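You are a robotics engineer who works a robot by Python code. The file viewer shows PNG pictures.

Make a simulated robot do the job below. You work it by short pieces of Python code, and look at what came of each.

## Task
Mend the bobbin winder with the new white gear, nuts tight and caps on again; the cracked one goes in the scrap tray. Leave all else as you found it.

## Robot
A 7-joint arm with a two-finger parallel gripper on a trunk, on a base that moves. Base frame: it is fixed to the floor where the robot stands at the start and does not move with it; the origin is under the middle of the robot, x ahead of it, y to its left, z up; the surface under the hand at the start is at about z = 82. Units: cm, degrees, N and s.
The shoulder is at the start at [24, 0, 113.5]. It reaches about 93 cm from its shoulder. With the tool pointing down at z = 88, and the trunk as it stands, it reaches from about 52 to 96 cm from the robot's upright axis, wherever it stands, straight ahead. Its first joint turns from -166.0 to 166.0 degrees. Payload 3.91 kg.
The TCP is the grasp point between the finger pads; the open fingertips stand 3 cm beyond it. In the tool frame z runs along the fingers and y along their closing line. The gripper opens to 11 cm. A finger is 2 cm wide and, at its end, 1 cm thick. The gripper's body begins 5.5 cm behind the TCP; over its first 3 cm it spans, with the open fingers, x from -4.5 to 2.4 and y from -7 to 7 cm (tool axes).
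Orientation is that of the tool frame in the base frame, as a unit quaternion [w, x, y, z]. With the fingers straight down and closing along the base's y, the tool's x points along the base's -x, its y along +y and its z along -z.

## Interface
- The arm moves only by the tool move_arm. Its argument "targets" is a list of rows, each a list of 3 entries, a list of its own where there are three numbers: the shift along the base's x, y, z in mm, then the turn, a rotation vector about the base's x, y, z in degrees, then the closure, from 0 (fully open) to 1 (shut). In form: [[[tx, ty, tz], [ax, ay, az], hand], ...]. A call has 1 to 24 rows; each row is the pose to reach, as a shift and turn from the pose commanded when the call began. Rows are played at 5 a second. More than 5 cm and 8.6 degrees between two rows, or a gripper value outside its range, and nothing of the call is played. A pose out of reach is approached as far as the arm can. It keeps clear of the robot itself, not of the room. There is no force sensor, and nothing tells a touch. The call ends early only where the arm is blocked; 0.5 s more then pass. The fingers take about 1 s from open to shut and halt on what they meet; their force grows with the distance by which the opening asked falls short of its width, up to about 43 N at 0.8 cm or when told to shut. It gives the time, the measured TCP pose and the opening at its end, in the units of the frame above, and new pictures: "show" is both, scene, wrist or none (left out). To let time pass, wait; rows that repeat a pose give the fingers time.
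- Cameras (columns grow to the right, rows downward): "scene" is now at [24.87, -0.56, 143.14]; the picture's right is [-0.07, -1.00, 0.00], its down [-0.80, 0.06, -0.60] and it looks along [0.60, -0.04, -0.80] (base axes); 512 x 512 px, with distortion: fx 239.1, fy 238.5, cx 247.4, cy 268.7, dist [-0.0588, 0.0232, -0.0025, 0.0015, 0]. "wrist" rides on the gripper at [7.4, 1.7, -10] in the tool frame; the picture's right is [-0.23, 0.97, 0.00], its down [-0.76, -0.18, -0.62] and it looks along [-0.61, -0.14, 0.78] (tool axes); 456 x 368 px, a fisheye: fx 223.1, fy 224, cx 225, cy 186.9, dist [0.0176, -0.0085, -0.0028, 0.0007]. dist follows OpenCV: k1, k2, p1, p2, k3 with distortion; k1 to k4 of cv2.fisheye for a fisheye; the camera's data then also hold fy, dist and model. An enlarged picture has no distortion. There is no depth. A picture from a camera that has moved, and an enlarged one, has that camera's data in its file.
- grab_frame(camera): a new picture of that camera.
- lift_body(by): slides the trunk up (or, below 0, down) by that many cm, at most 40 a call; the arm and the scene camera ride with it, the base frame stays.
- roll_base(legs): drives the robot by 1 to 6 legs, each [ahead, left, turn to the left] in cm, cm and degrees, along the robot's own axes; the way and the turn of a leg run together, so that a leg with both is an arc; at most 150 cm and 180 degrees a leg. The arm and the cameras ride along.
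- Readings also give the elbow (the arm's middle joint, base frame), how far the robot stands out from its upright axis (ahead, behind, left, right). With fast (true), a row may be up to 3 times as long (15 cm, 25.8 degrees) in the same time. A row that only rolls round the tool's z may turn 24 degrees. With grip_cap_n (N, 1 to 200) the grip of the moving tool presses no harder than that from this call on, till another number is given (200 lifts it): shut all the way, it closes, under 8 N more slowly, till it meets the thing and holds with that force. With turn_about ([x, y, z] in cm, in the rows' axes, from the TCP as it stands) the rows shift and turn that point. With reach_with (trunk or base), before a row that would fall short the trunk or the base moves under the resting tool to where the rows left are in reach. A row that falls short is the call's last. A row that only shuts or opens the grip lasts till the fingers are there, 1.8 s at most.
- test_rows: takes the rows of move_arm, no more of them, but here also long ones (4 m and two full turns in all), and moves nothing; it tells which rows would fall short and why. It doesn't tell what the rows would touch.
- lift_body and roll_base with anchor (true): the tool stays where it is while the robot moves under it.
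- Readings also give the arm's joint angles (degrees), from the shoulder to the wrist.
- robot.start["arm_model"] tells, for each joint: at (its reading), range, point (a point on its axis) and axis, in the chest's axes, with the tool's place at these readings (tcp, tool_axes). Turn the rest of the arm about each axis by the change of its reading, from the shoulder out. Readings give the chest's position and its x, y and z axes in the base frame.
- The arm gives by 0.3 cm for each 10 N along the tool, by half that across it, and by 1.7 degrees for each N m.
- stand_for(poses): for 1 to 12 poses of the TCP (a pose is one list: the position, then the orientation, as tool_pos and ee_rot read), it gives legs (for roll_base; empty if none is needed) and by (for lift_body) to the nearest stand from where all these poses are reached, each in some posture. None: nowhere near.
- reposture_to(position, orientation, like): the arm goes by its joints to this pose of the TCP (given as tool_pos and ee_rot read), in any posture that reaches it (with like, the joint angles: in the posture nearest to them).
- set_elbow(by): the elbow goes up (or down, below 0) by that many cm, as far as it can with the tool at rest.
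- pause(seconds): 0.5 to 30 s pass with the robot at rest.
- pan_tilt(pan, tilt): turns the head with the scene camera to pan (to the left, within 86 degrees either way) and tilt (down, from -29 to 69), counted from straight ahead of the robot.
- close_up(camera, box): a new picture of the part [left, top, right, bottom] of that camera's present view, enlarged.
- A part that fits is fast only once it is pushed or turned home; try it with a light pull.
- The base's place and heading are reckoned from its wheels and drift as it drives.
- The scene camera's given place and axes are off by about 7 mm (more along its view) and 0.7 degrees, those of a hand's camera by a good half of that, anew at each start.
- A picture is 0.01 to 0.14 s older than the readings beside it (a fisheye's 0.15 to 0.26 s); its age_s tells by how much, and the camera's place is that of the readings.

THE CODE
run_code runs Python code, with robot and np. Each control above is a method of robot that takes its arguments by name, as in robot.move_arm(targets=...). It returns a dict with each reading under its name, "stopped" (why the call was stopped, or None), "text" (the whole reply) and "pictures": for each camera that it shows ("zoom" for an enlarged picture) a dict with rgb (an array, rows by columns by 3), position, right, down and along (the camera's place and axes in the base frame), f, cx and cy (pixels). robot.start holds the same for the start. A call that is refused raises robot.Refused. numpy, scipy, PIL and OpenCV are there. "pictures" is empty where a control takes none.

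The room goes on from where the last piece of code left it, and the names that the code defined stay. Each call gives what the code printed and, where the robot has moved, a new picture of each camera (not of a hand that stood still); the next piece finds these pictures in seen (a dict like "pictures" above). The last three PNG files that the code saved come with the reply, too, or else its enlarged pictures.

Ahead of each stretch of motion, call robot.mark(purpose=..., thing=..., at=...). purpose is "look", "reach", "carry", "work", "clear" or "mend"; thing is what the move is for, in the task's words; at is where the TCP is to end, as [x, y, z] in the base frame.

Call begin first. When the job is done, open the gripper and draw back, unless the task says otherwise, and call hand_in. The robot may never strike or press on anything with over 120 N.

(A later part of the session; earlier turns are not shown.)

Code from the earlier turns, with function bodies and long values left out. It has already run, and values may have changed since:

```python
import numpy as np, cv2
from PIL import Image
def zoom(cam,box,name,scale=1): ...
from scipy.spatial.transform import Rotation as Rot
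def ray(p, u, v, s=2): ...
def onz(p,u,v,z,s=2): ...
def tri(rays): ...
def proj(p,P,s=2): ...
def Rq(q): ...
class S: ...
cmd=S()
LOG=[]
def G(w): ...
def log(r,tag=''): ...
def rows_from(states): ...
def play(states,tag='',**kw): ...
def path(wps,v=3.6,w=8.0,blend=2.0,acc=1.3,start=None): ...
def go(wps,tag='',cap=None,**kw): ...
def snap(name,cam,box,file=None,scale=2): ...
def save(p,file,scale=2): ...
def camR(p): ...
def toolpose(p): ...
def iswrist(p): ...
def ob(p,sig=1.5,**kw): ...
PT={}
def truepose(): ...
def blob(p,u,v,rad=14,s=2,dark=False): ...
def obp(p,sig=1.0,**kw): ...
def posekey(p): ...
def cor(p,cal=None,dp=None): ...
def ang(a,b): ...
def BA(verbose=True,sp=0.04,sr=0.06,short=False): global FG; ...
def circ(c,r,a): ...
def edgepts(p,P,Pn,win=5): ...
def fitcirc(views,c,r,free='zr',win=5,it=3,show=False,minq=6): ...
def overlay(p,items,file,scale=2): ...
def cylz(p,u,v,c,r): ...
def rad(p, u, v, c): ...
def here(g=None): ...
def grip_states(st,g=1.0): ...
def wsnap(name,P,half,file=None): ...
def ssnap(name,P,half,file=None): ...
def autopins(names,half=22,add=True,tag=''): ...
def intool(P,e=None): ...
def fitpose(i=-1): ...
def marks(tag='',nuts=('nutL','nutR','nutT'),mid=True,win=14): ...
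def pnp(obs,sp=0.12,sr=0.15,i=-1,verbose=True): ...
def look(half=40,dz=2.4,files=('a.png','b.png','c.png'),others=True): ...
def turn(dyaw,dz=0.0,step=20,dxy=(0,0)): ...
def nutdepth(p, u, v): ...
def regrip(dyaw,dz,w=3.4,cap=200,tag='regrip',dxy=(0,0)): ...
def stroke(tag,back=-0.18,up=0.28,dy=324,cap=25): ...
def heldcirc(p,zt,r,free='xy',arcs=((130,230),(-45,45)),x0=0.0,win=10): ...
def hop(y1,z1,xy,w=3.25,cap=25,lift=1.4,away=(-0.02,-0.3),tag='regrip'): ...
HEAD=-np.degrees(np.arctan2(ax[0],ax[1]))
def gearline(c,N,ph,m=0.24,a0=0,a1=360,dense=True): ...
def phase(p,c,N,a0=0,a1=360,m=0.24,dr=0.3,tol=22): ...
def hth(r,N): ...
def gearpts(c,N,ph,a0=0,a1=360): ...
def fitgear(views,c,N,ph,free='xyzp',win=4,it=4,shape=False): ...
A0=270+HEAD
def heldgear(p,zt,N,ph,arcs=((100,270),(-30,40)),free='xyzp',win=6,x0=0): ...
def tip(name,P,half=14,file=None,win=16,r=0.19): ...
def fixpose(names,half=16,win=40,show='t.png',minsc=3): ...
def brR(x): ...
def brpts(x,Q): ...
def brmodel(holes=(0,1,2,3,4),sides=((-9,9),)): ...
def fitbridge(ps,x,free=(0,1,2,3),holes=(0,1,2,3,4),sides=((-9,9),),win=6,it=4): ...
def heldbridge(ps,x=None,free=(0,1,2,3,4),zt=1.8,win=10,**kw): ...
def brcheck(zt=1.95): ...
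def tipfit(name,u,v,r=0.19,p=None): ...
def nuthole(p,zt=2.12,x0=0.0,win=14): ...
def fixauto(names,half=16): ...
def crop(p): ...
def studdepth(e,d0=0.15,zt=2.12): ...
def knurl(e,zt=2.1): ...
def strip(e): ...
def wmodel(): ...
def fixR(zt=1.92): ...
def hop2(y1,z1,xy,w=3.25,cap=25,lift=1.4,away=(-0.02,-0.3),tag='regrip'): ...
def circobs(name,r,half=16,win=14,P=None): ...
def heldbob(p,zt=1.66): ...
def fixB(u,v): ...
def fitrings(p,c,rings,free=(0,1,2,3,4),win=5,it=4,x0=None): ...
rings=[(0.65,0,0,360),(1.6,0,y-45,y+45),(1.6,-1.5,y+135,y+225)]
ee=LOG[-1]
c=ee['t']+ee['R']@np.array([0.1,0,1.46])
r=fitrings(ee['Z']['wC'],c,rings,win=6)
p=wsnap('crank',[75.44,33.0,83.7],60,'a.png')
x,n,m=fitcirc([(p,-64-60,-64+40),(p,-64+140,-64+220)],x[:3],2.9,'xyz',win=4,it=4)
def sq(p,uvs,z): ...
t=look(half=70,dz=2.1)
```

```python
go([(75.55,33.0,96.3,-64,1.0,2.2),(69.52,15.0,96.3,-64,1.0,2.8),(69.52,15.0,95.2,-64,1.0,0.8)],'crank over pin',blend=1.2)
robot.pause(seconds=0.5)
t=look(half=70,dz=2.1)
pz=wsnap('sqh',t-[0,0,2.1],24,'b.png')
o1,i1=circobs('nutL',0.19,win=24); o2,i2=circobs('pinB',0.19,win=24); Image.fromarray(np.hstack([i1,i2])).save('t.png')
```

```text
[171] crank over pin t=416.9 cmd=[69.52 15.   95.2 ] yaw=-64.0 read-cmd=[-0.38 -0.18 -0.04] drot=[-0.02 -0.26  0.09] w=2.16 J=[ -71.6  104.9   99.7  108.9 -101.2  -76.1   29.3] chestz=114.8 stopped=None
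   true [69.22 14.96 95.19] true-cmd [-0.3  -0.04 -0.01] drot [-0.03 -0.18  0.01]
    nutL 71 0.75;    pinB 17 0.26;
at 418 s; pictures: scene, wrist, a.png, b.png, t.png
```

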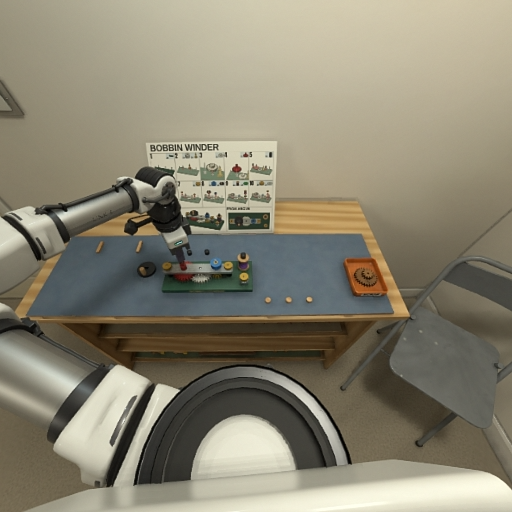

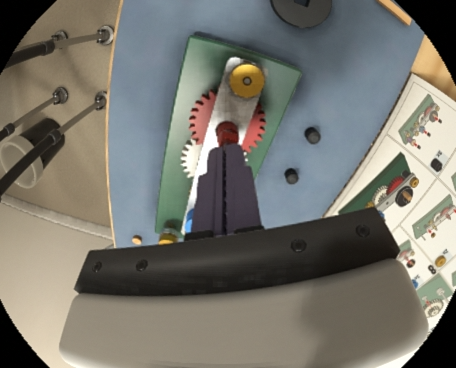

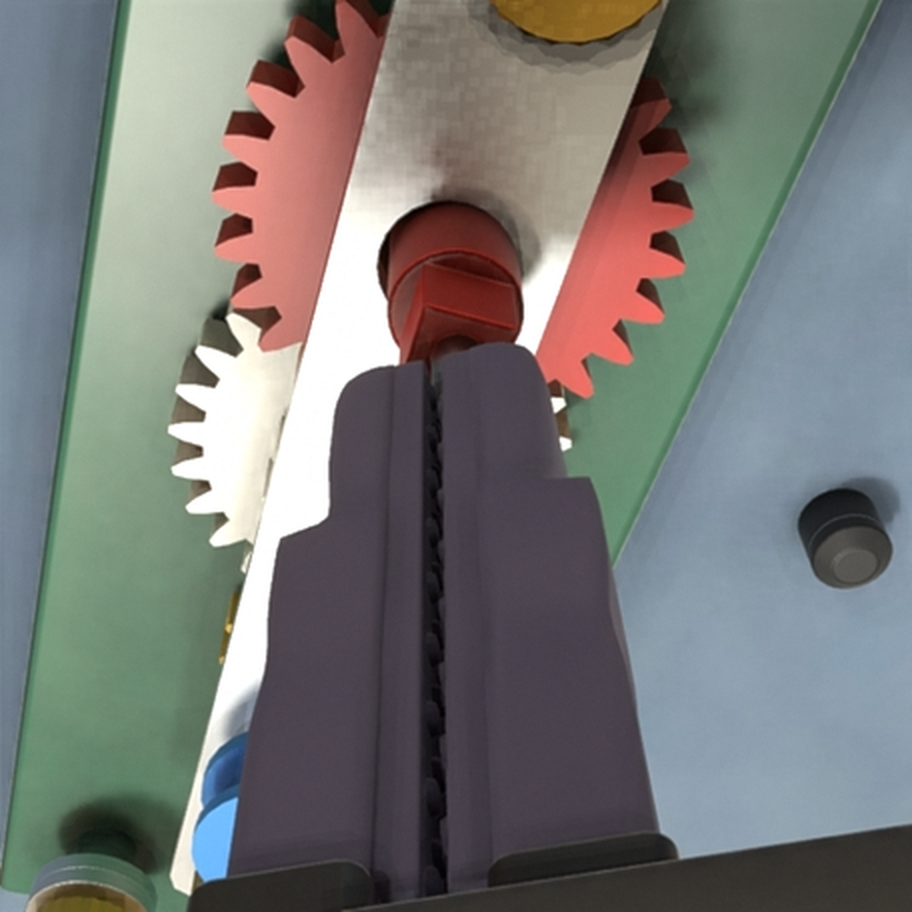

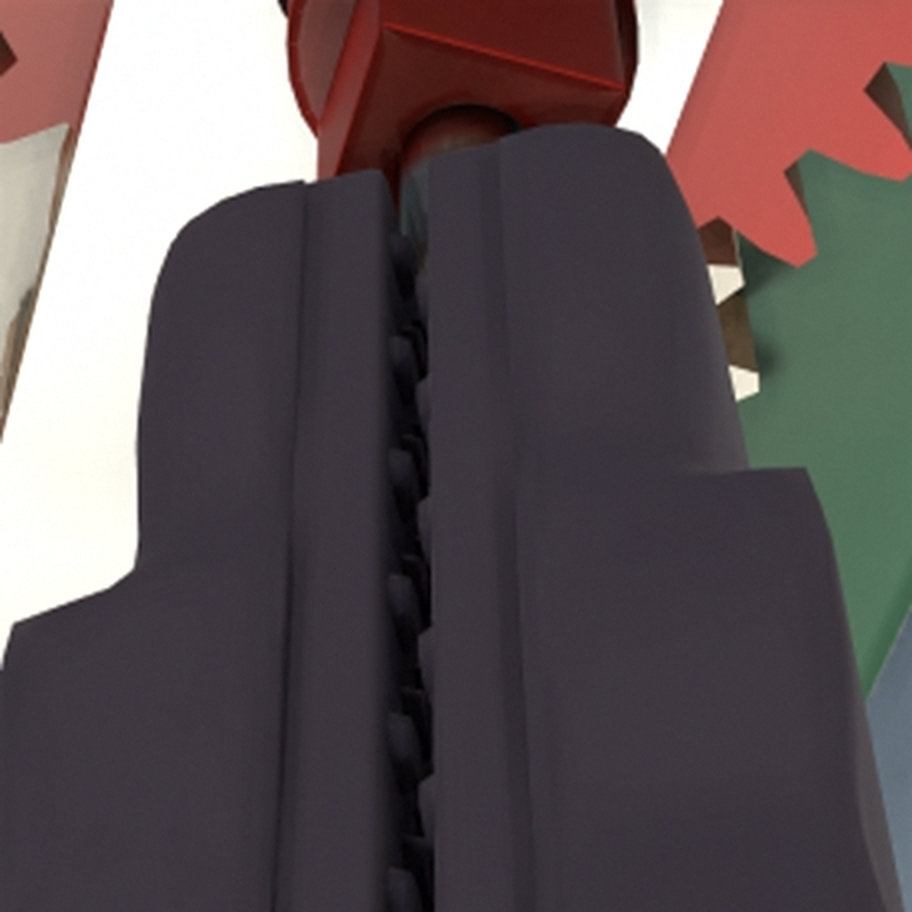

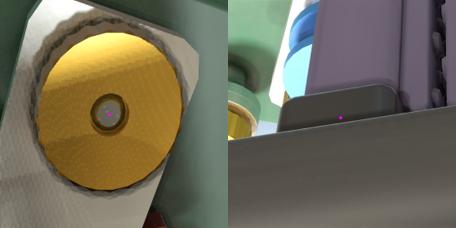

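```python
ps=ssnap('sK',[73,27,83.5],30,'a.png')
pw=wsnap('wK',[73,27,83.5],50,'b.png')
ps2=ssnap('sW',[72,15,85],75)
overlay(ps2,wmodel()+[brpts(np.array([69.0,10.84,88,HEAD,0,0]),brmodel()[0])],'c.png')
r=robot.pause(seconds=0.5); print(r['text'])
```

```text
clock: 418.2
tool_pos: [69.17, 14.86, 95.17]
ee_rot: [0.002, 0.529, 0.848, 0.001]
grip_width: 0.0
joint angles: [-71.7, 104.9, 99.6, 108.8, -101.2, -76.2, 29.4]
elbow: [38.5, 31.9, 123.68]
trunk travel left (down, up): [-66.6, 1.7]
robot x, y, heading: [-0.18, -0.16, 0.0]
stands out: [75.4, 34.0, 39.6, 34.0]
chest position: [13.92, -0.04, 114.8]
chest axes: [[1.0, 0.0, 0.0], [0.0, 1.0, 0.0], [0.0, 0.0, 1.0]]
head pan, tilt: [-4.0, 53.2]
at 418 s; pictures: scene, wrist, a.png, b.png, c.png
```

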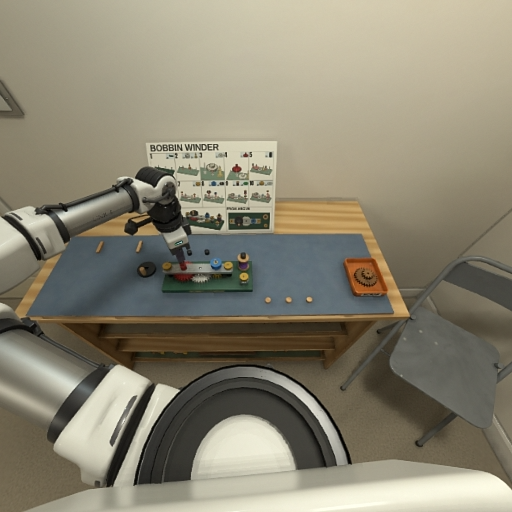

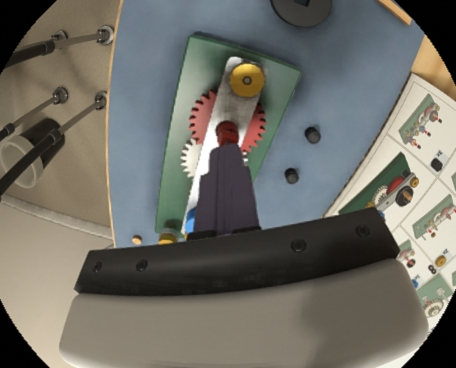

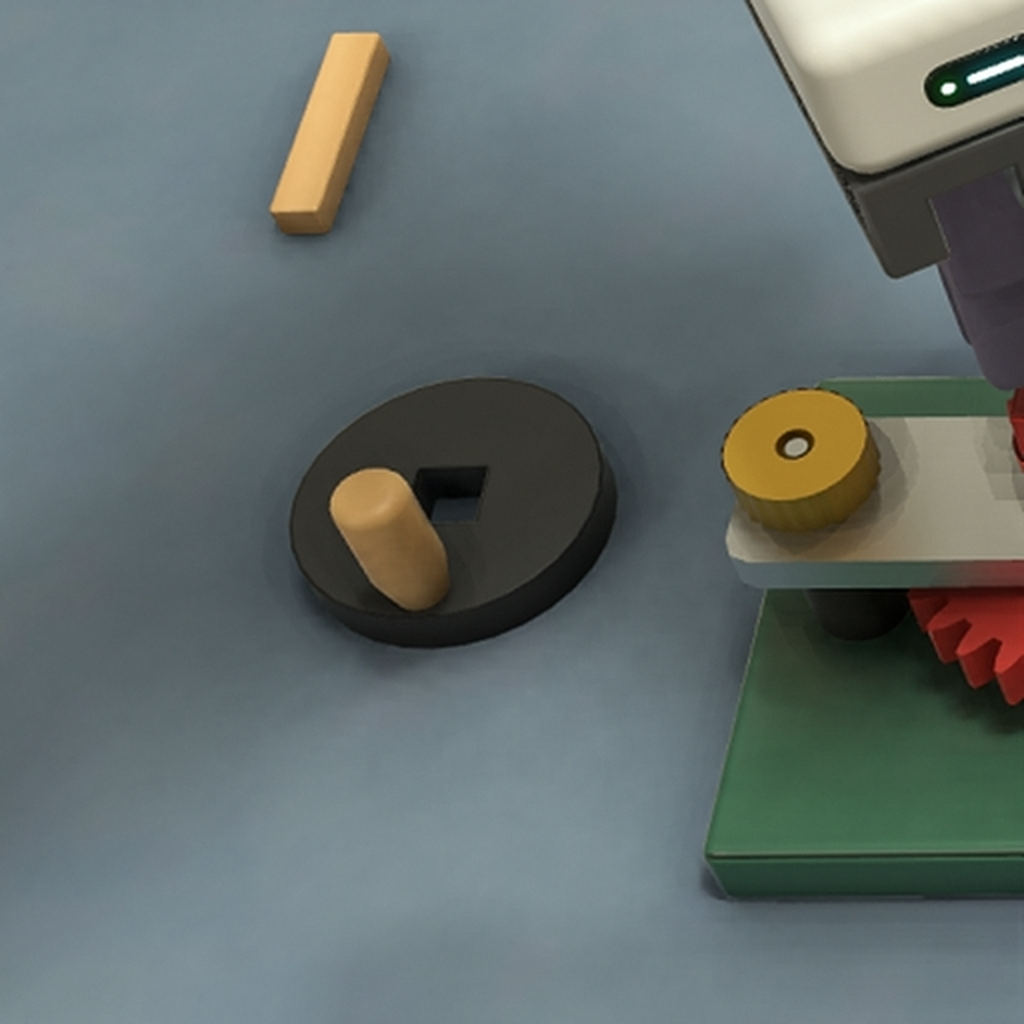

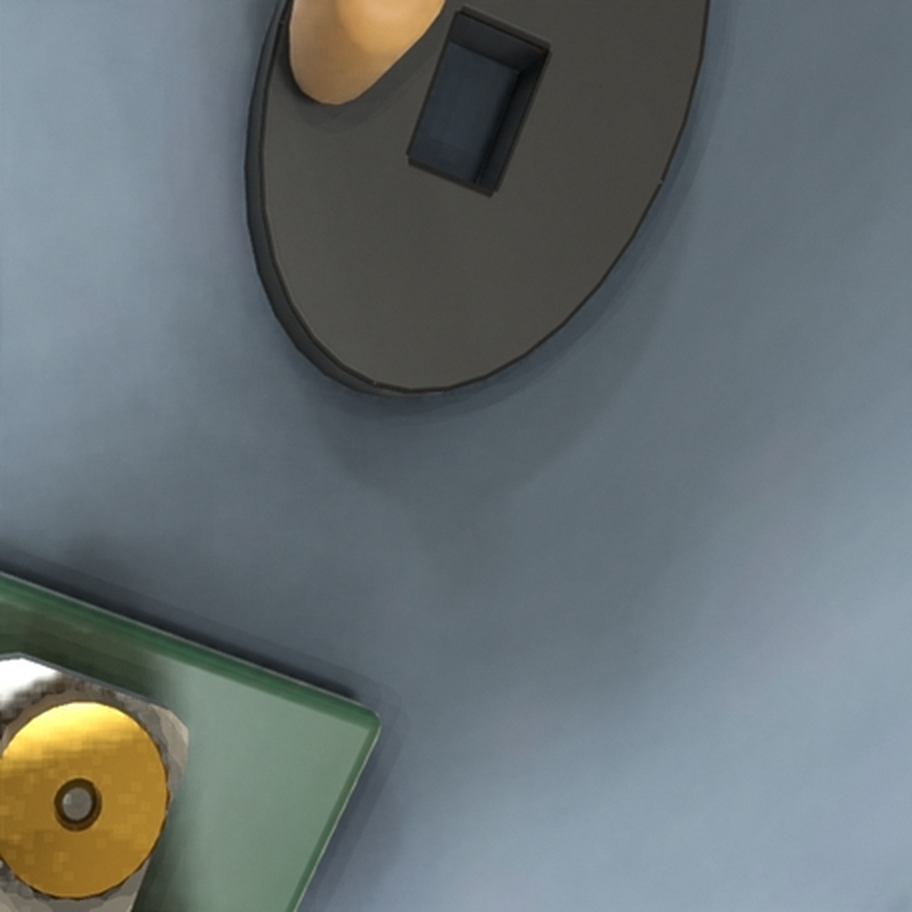

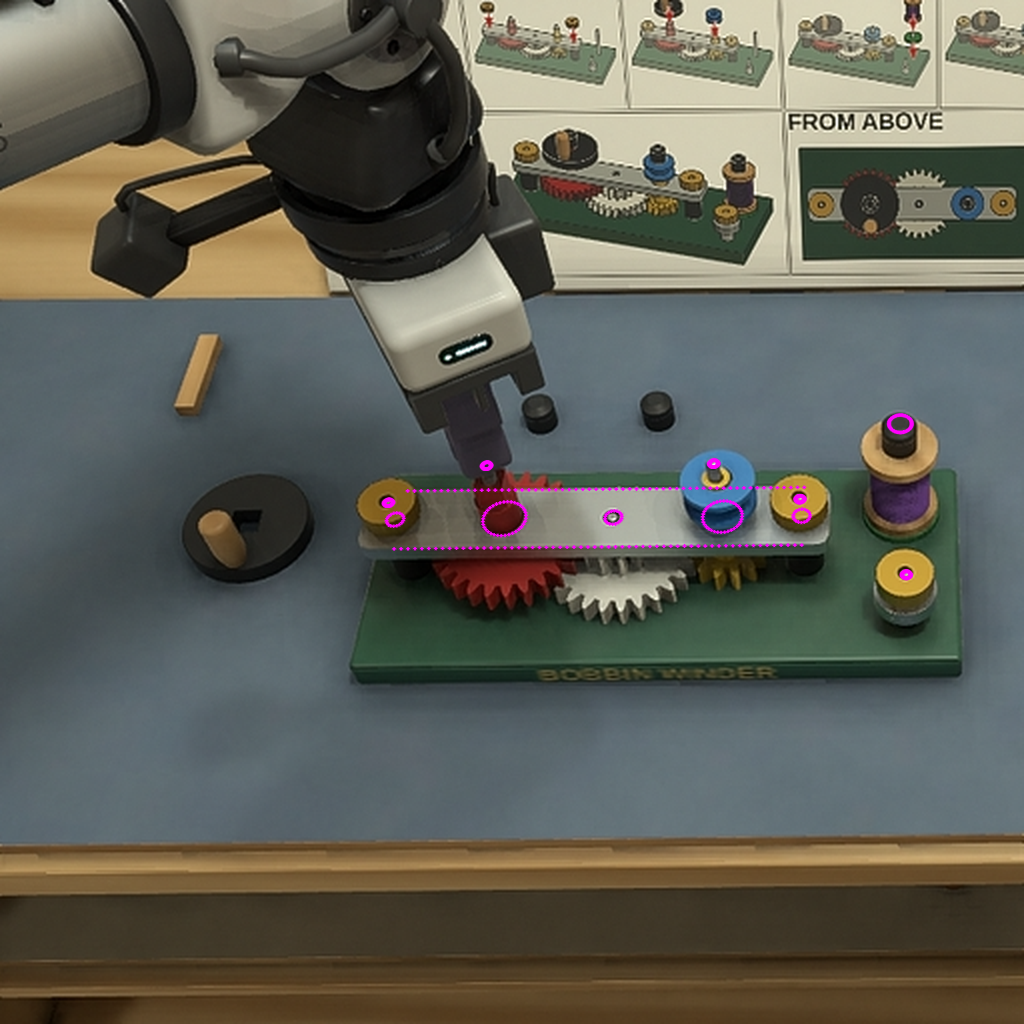

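```python
c,a,s=sq(pw,[(461,6),(552,48),(493,196),(405,159)],83.69); print(c,a,s)
print(fitcirc([(ps,0,150),(ps,220,360)],c,2.9,'xy',win=6))
robot.mark(purpose='mend',thing='crank',at=[c[0]+0.17,c[1],85.9])
X,Y=c[0]+0.17,c[1]+0.02
go([(69.52,15.6,96.2,-64,G(0.6),1.5),(X,Y,96.2,-64,G(7.2),3.0),(X,Y,88.6,-64,G(7.2),2.0)],'above crank 3',blend=1.4)
robot.pause(seconds=0.5)
t,_=truepose()
p=wsnap('crank',c,60,'a.png')
x,n,m=fitcirc([(p,-64-60,-64+40),(p,-64+140,-64+220)],c,2.9,'xy',win=14,it=4); print(x,n,m)
x,n,m=fitcirc([(p,-64-60,-64+40),(p,-64+140,-64+220)],x[:3],2.9,'xyz',win=4,it=4); print(x,n,m,x[:3]-t)
overlay(p,[x],'a.png')
```

```text
[73.19 28.35 83.69] -2.36 1.384
(array([73.33, 28.34, 83.69,  2.9 ]), 72, 0.27)
[172] above crank 3 t=420.8 cmd=[73.36 28.37 88.6 ] yaw=-64.0 read-cmd=[-0.17 -0.08  0.06] drot=[ 0.04 -0.16  0.09] w=7.25 J=[-71.9  96.3 105.4  87.  -97.3 -75.   50.6] chestz=114.87 stopped=None
   true [73.2  28.22 88.62] true-cmd [-0.16 -0.15  0.02] drot [ 0.   -0.1   0.07]
[73.21 28.39 83.69  2.9 ] 21 0.47
[73.29 28.04 82.55  2.9 ] 17 0.27 [ 0.09 -0.18 -6.07]
at 421 s; pictures: scene, wrist, a.png
```

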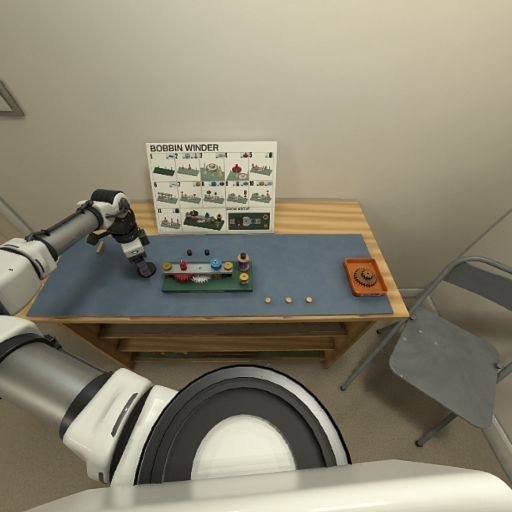

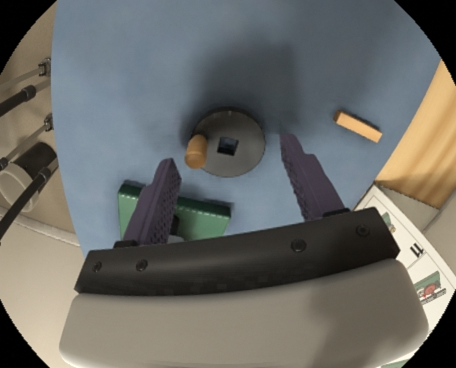

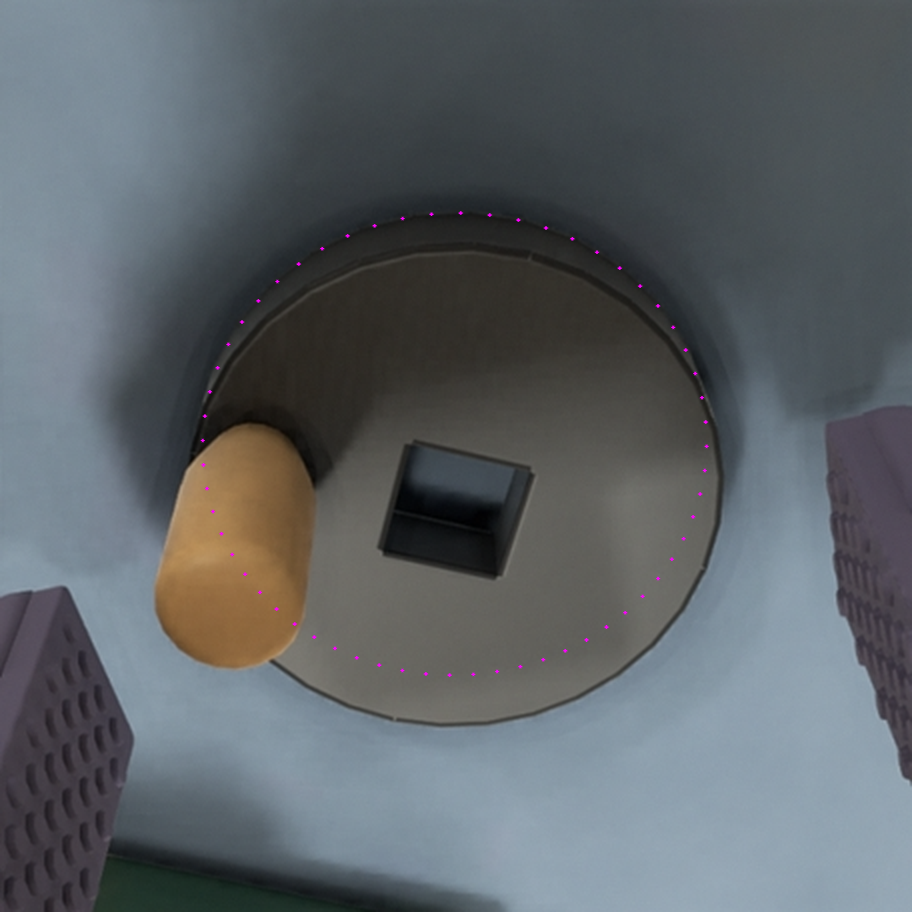

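```python
c,a,s=sq(p,[(411,440),(535,468),(502,580),(377,550)],83.72); print(c,a,s,c-t)
dx,dy=(c-t)[:2]; YK=-64+(a+4.0)
X,Y=cmd.p[0]+dx,cmd.p[1]+dy-0.04
print(X,Y,YK)
go([(X,Y,85.85,YK,G(7.2),1.2)],'at crank 3')
play([here(1.0),here(1.0),here(1.0)],'grip crank 3',grip_cap_n=36)
go([(X,Y,87.0,YK,1.0,0.7)],'lift crank 3')
robot.pause(seconds=0.5)
t=look(half=70,dz=2.1)
```

```text
[73.28 28.1  83.72] -1.85 1.408 [ 0.08 -0.11 -4.9 ]
73.44571002626243 28.216039262597313 -61.85
[173] at crank 3 t=422.4 cmd=[73.45 28.22 85.85] yaw=-61.9 read-cmd=[-0.19  0.16  0.07] drot=[ 0.    0.   -0.16] w=7.25 J=[-70.9  94.4 107.5  85.9 -95.8 -73.   48.5] chestz=114.85 stopped=None
[174] grip crank 3 t=423.7 cmd=[73.45 28.22 85.85] yaw=-61.9 read-cmd=[-0.24  0.13  0.07] drot=[ 0.    0.   -0.16] w=5.67 J=[-71.   94.4 107.5  86.1 -95.8 -72.9  48.3] chestz=114.84 stopped=None
[175] lift crank 3 t=424.5 cmd=[73.45 28.22 87.  ] yaw=-61.9 read-cmd=[-0.18  0.03  0.16] drot=[0.  0.  0.1] w=5.66 J=[-71.2  95.2 106.5  86.5 -96.4 -73.9  48.2] chestz=114.83 stopped=None
   true [73.47 28.05 87.13] true-cmd [ 0.02 -0.16  0.13] drot [ 0.06 -0.06 -0.03]
at 425 s; pictures: scene, wrist, a.png
```

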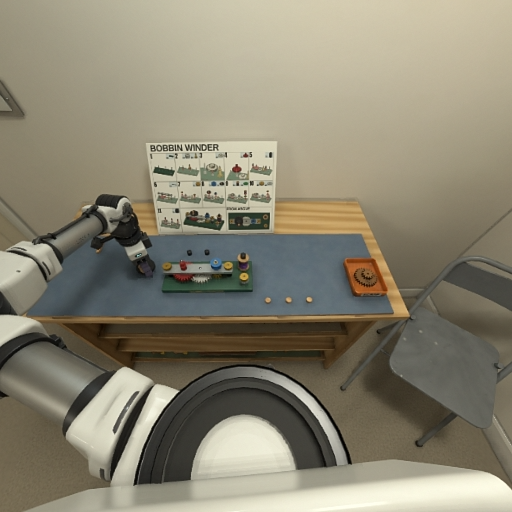

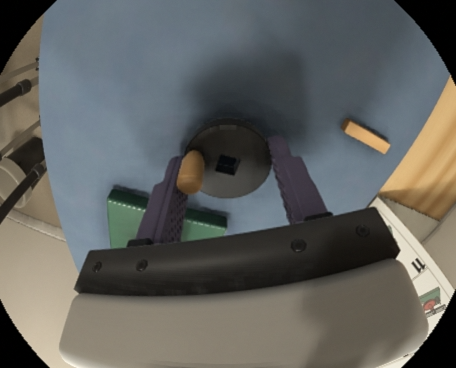

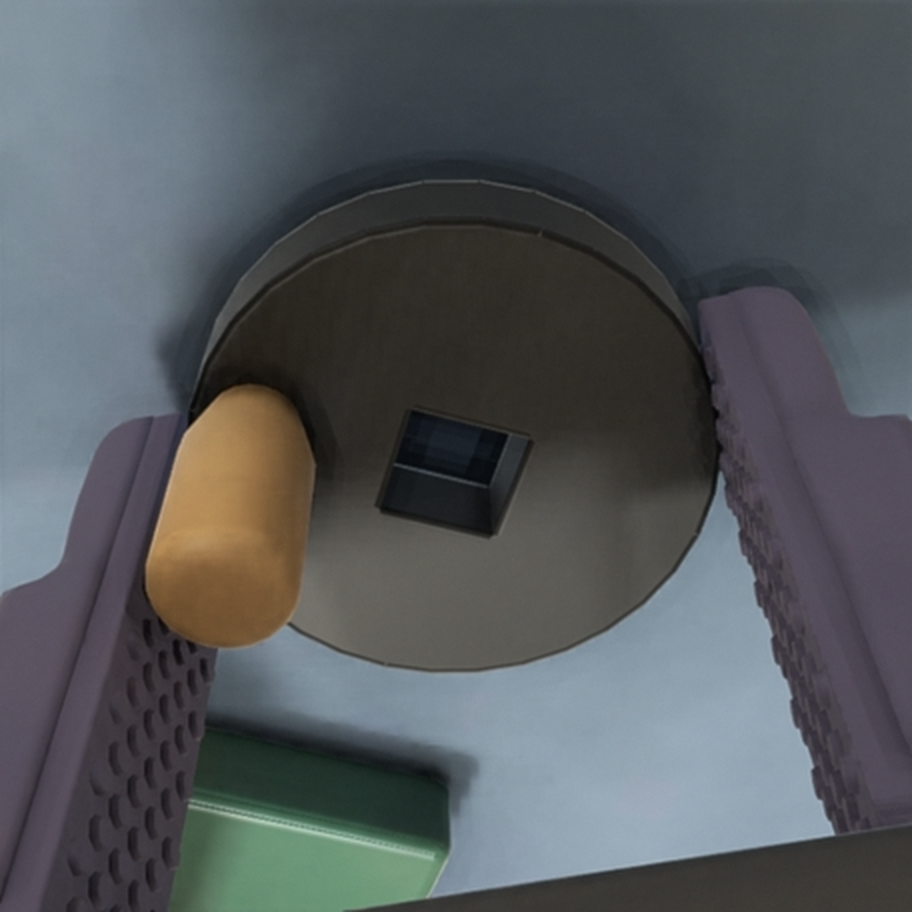

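```python
p=LOG[-1]['Z']['wC']; e=LOG[-1]; y=cmd.yaw
CR=[(2.9,-0.04,y-70,y+25),(2.9,-0.91,y+135,y+235)]
r=fitrings(p,e['t']+e['R']@np.array([0,0,2.12]),CR,free=(0,1,2),win=7); print(r,intool(r[0][:3]))
c,a,s=sq(p,[(412,405),(535,436),(497,539),(375,509)],r[0][2]); print(c,a,s,intool(c), a-cmd.yaw)
YK=cmd.yaw+(HEAD-a); print(YK)
robot.mark(purpose='carry',thing='crank',at=[69.5,15.0,92.55])
go([(73.2,27.2,93.4,-63,1.0,1.8),(70.9,19.8,95.5,YK,1.0,2.0),(69.5,15.0,95.5,YK,1.0,1.6),(69.5,15.0,95.0,YK,1.0,0.6)],'crank over pin',blend=1.5)
robot.pause(seconds=0.5)
t=look(half=70,dz=2.1)
o1,i1=circobs('nutL',0.19,win=24); o2,i2=circobs('pinB',0.19,win=24); Image.fromarray(np.hstack([i1,i2])).save('t.png')
```

```text
(array([73.43, 28.17, 85.2 ,  0.  ,  0.  ]), 58, 0.23) [0.12 0.02 1.93]
[73.45 28.17 85.2 ] -1.67 1.384 [0.11 0.03 1.93] 60.18
-63.82245177023719
[176] crank over pin t=428.0 cmd=[69.5 15.  95. ] yaw=-63.8 read-cmd=[-0.11 -0.01  0.06] drot=[-0.33  0.34  0.07] w=5.66 J=[ -71.2  103.7   99.5  108.  -100.7  -77.1   29.4] chestz=115.08 stopped=None
   true [69.55 14.89 94.9 ] true-cmd [ 0.05 -0.11 -0.1 ] drot [-0.18  0.31 -0.02]
    nutL 49 0.61;    pinB 55 0.43;
at 429 s; pictures: scene, wrist, a.png, t.png
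```

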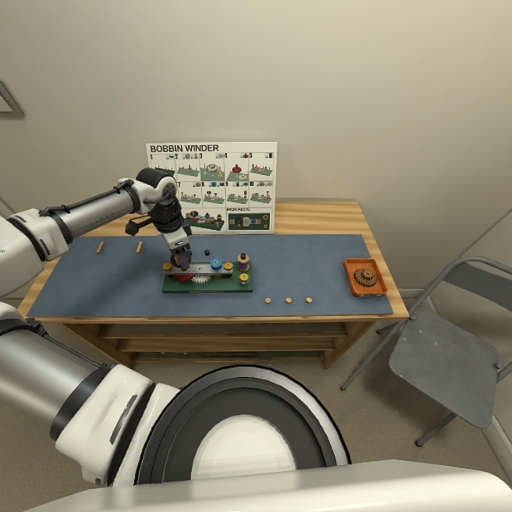

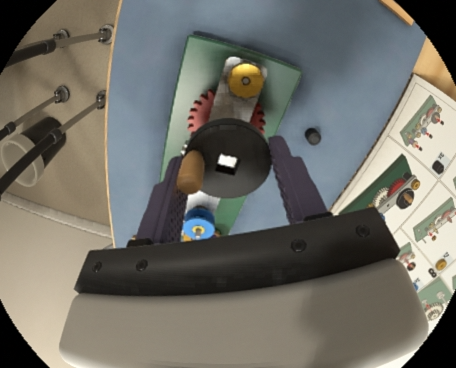

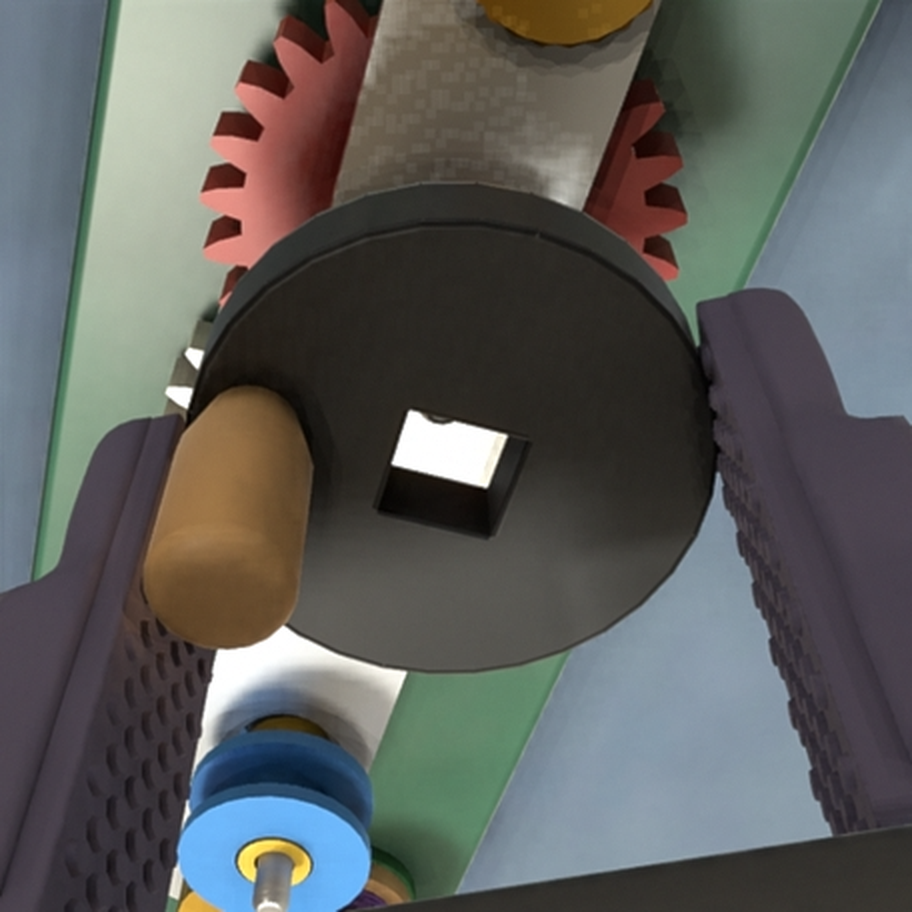

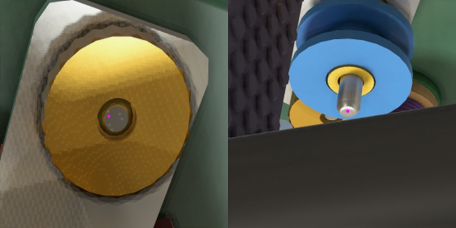

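```python
Z=LOG[-1]['Z']
t=pnp([tipfit('nutL',116*4,119*4),tipfit('pinB',120*4,112*4)])
print(fitgear([(Z['wC'],0,45),(Z['wC'],135,190)],[69.33,14.99,86.8],26,A0,'xyp',win=5))
for zt in (1.93,2.1):
    c,a,s=sq(Z['wC'],[(411,407),(534,438),(496,541),(374,511)],t[2]-zt); print(zt,c,a,s,c[:2]-PT['pinC'][:2])
go([(69.46,14.98,93.92,YK,1.0,0.5)],'crank on pin')
robot.pause(seconds=0.5)
t=look(half=70,dz=2.1)
pz=wsnap('sqh',t-[0,0,2.1],20,'b.png')
```

```text
nutL [466.7 477.1] 80 0.72
    pinB [477.7 450.2] 62 0.41
   pnp [-0.01  0.03 -0.02 -0.08  0.    0.01] res [-0.03 -0.02 -0.06  0.02]
   fit -1 [69.47 14.89 94.91] fit-cmd [-0.03 -0.11 -0.09] drot [-0.18  0.34 -0.04]
(array([ 69.33,  15.03,  86.8 , 266.5 ]), 82, 0.22)
1.93 [69.45 14.99 92.98] -3.49 1.386 [0.11 0.01]
2.1 [69.48 14.88 92.81] -3.49 1.405 [ 0.14 -0.1 ]
[177] crank on pin t=429.5 cmd=[69.46 14.98 93.92] yaw=-63.8 read-cmd=[-0.1   0.04  0.04] drot=[-0.28 -0.23 -0.09] w=5.66 J=[-71.3 103.1 101.1 108.6 -99.3 -75.2  29.1] chestz=115.32 stopped=None
   true [69.43 15.08 93.73] true-cmd [-0.03  0.1  -0.19] drot [-0.25 -0.2  -0.04]
at 430 s; pictures: scene, wrist, a.png, b.png
```

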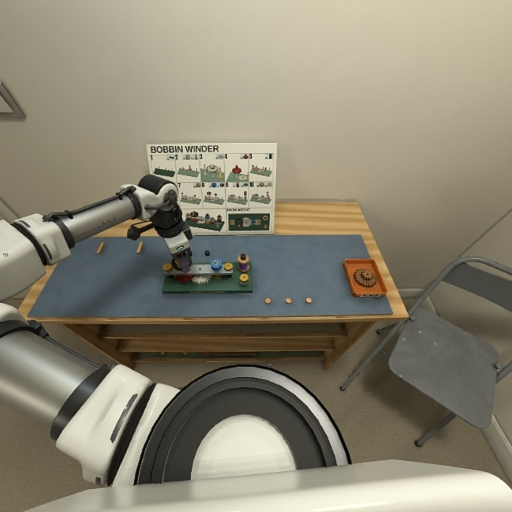

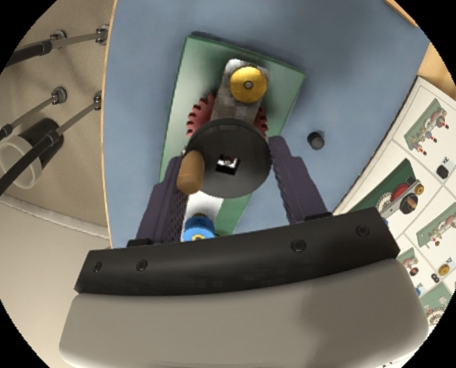

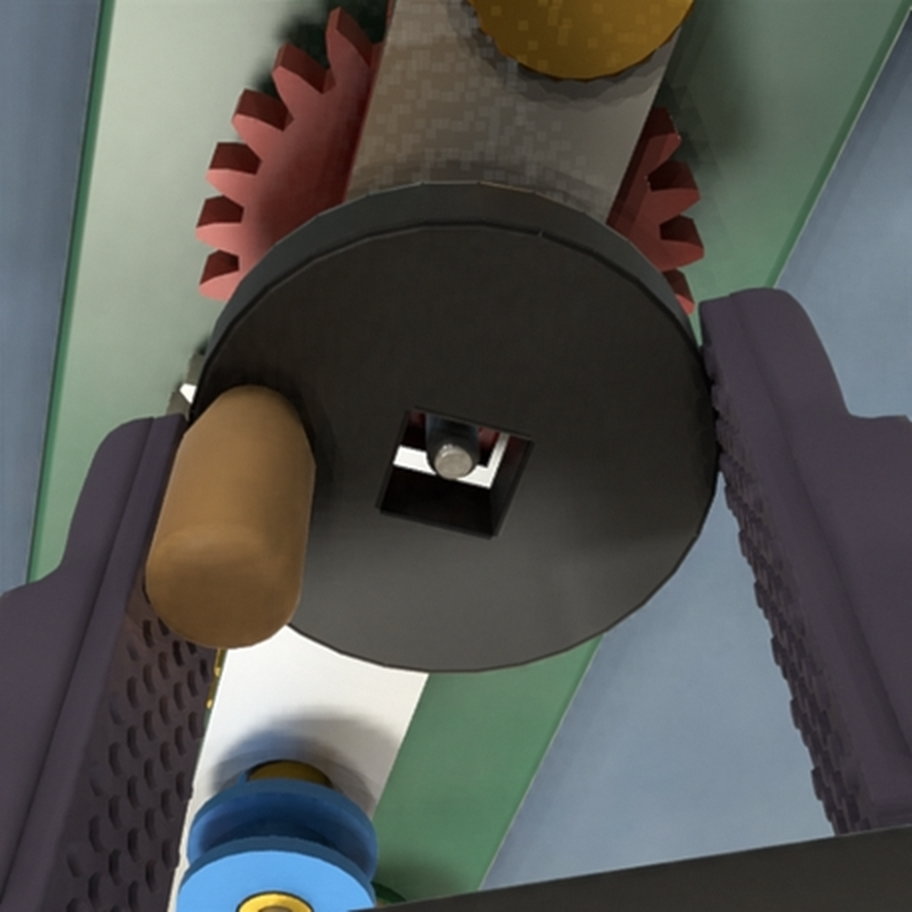

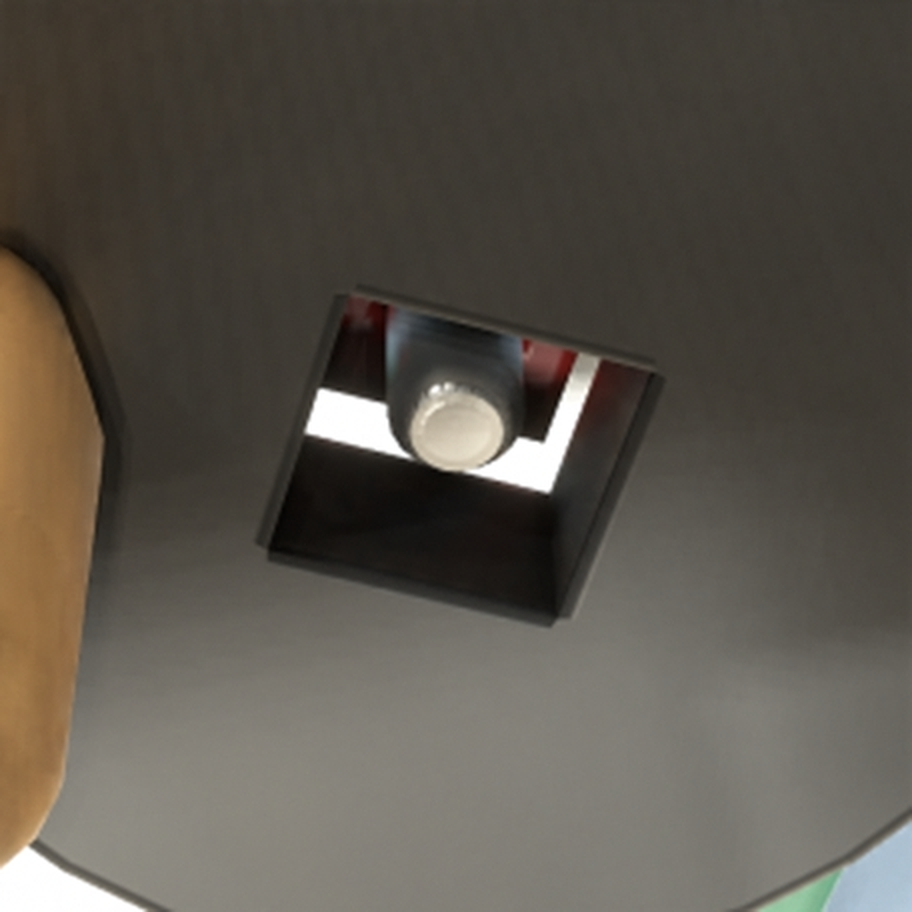

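```python
Z=LOG[-1]['Z']; pn=wsnap('t_nutL',PT['nutL'],16)
oh,n,m=fitcirc([(pn,0,360)],PT['nutL']+[0,0,0.075],0.34,'xy',win=24,it=5); uv=proj(cor(pn),oh[:3],2)[0]; print(uv,n,m)
t=pnp([(PT['nutL']+[0,0,0.075],pn,uv[0],uv[1],3.0),tipfit('pinC',457,433,p=pz)])
g=fitgear([(Z['wC'],15,50),(Z['wC'],135,180)],[69.33,14.99,86.8],26,A0,'xyp',win=5); print(g)
for zt in (1.93,2.0,2.1):
    c,a,s=sq(pz,[(346,283),(668,366),(566,630),(254,553)],t[2]-zt); print(zt,c,a,s,c[:2]-PT['pinC'][:2])
P=lambda u,v,z:(lambda o,d:o+d*(z-o[2])/d[2])(*ray(cor(pz),u,v))
print('square corner',P(545,443,90.5)-PT['pinC'],'expected',Rot.from_euler('z',HEAD,degrees=True).apply([0.62,-0.62,0]))
for zb in (2.88,3.0): print('hole bottom corner',P(552,492,t[2]-zb)-PT['pinC'])
```

```text
[477.84 434.72] 83 4.0
    pinC [458.3 434.6] 70 0.86
   pnp [-0.06  0.01 -0.05 -0.08 -0.14  0.09] res [ 0.15  0.01 -0.26  0.12]
   fit -1 [69.34 14.94 93.82] fit-cmd [-0.12 -0.04 -0.1 ] drot [-0.3  -0.19 -0.09]
(array([ 69.33,  15.03,  86.8 , 266.47]), 64, 0.23)
1.93 [69.32 15.03 91.89] -3.84 1.401 [-0.01  0.05]
2.0 [69.34 14.99 91.82] -3.84 1.409 [0. 0.]
2.1 [69.35 14.92 91.72] -3.84 1.421 [ 0.02 -0.06]
square corner [ 0.59 -0.65 -1.11] expected [ 0.58 -0.66  0.  ]
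hole bottom corner [ 0.6  -0.63 -0.67]
hole bottom corner [ 0.63 -0.7  -0.79]
at 430 s; pictures: 868_zoom.png
```

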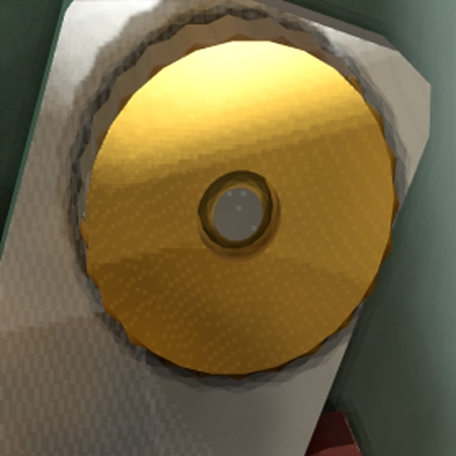

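```python
go([(69.46,15.0,93.2,YK+0.15,1.0,0.3)],'crank enter')
robot.pause(seconds=0.5)
t=look(half=70,dz=2.1)
pz=wsnap('sqh',t-[0,0,2.1],20,'b.png')
```

```text
[178] crank enter t=430.7 cmd=[69.46 15.   93.2 ] yaw=-63.7 read-cmd=[-0.13  0.06  0.46] drot=[ 0.15 -0.63 -0.18] w=5.66 J=[-71.3 102.9 101.3 108.9 -98.5 -75.   28.6] chestz=115.37 stopped=None
   true [69.32 14.86 93.61] true-cmd [-0.14 -0.14  0.41] drot [ 0.05 -0.49 -0.14]
at 431 s; pictures: scene, wrist, a.png, b.png
```

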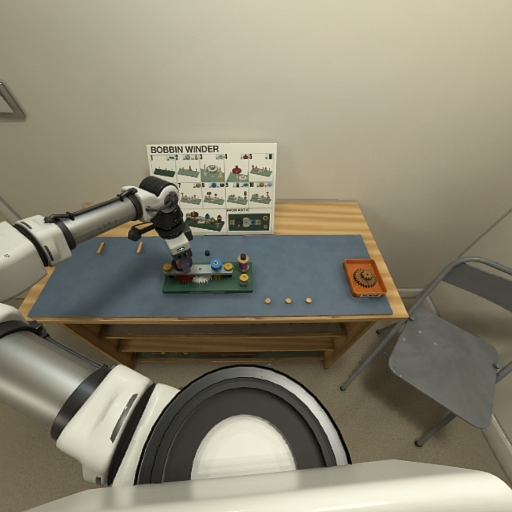

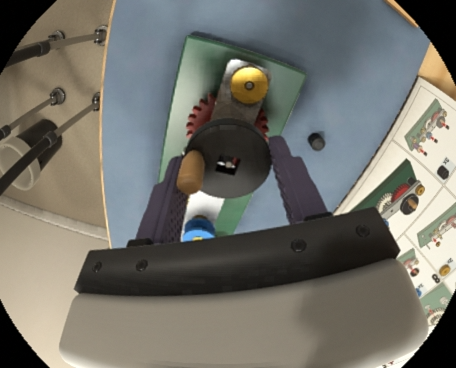

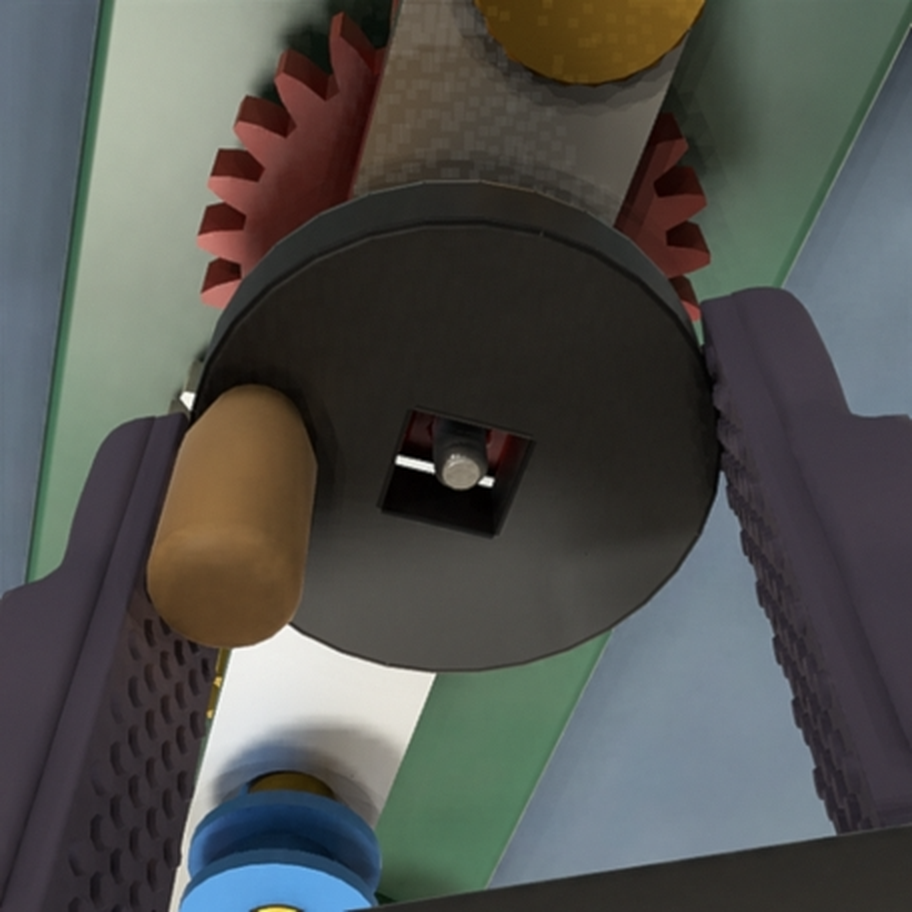

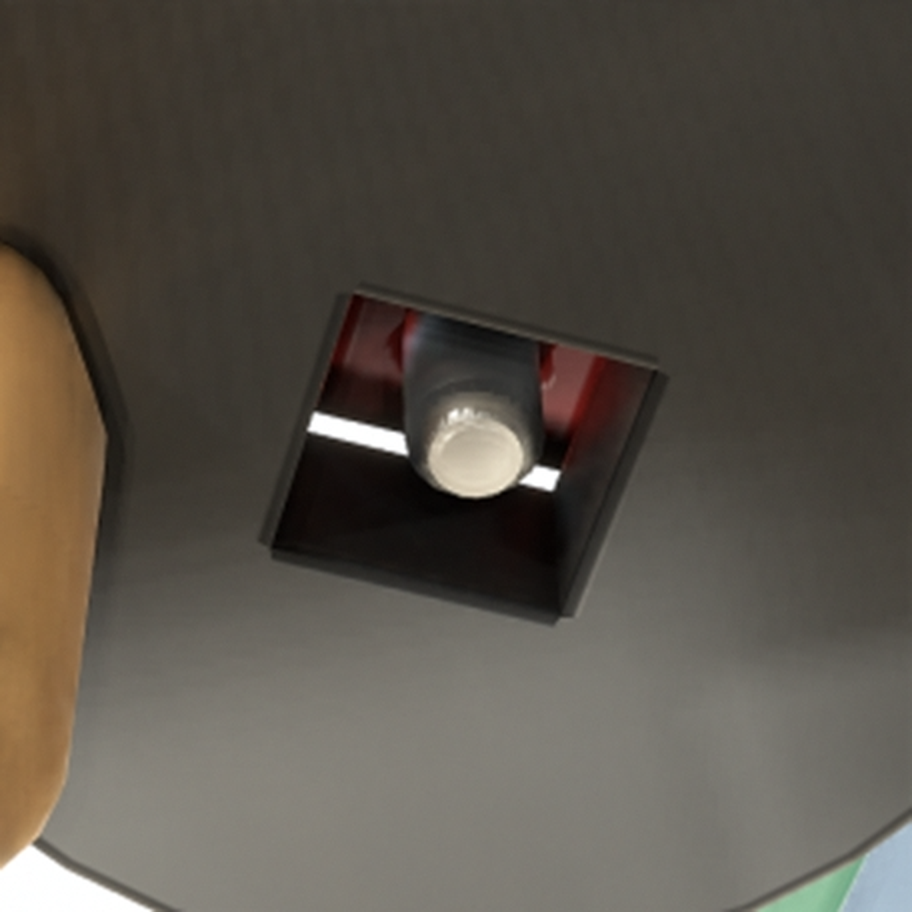

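```python
Z=LOG[-1]['Z']; pn=wsnap('t_nutL',PT['nutL'],16)
o1,i1=circobs('nutL',0.19,win=24)
Image.fromarray(np.hstack([i1])).save('t.png')
P=lambda u,v,z:(lambda o,d:o+d*(z-o[2])/d[2])(*ray(cor(pz),u,v))
t=pnp([o1,tipfit('pinC',475,457,p=pz)])
g=fitgear([(Z['wC'],15,50),(Z['wC'],135,180)],[69.33,14.99,86.8],26,A0,'xyp',win=5); print(g)
Rh=Rot.from_euler('z',-HEAD,degrees=True)
for nm,uv,z in [('sq far L',(311,411),90.53),('sq far R',(560,467),90.53),('hole bot L',(307,433),90.55),('hole bot R',(555,492),90.55),
                ('top in 1',(355,295),91.48),('top in 2',(657,370),91.48),('top in 3',(562,612),91.48),('top in 4',(273,545),91.48)]:
    print(nm,Rh.apply(P(*uv,z)-PT['pinC'])[:2])
```

```text
nutL 89 0.93;    pinC [475.9 460. ] 81 0.86
   pnp [ 0.01  0.01 -0.01 -0.04  0.03 -0.03] res [ 0.01  0.02 -0.04 -0.07]
   fit -1 [69.28 14.89 93.57] fit-cmd [-0.18 -0.11  0.37] drot [ 0.06 -0.48 -0.15]
(array([ 69.33,  15.02,  86.8 , 266.59]), 65, 0.24)
sq far L [-0.57 -0.62]
sq far R [ 0.62 -0.6 ]
hole bot L [-0.56 -0.73]
hole bot R [ 0.63 -0.72]
top in 1 [-0.69  0.55]
top in 2 [0.63 0.56]
top in 3 [ 0.63 -0.74]
top in 4 [-0.69 -0.75]
at 431 s; pictures: t.png
```

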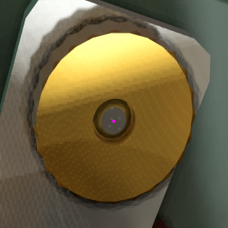

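```python
robot.mark(purpose='mend',thing='crank',at=[69.48,15.09,93.25])
go([(69.46,15.0,93.66,YK+0.15,1.0,0.3),(69.48,15.10,93.62,YK+0.15,1.0,0.06),(69.48,15.10,93.25,YK+0.15,1.0,0.2)],'crank enter 2',blend=0.03)
robot.pause(seconds=0.5)
t=look(half=70,dz=2.1)
pz=wsnap('sqh',t-[0,0,2.1],20,'b.png')
```

```text
[179] crank enter 2 t=432.4 cmd=[69.48 15.1  93.25] yaw=-63.7 read-cmd=[-0.12 -0.01  0.42] drot=[ 0.04 -0.16 -0.24] w=5.66 J=[-71.2 102.8 101.2 108.6 -98.7 -75.4  28.7] chestz=115.36 stopped=None
   true [69.39 14.98 93.58] true-cmd [-0.09 -0.12  0.33] drot [ 0.05 -0.09 -0.17]
at 433 s; pictures: scene, wrist, a.png, b.png
```

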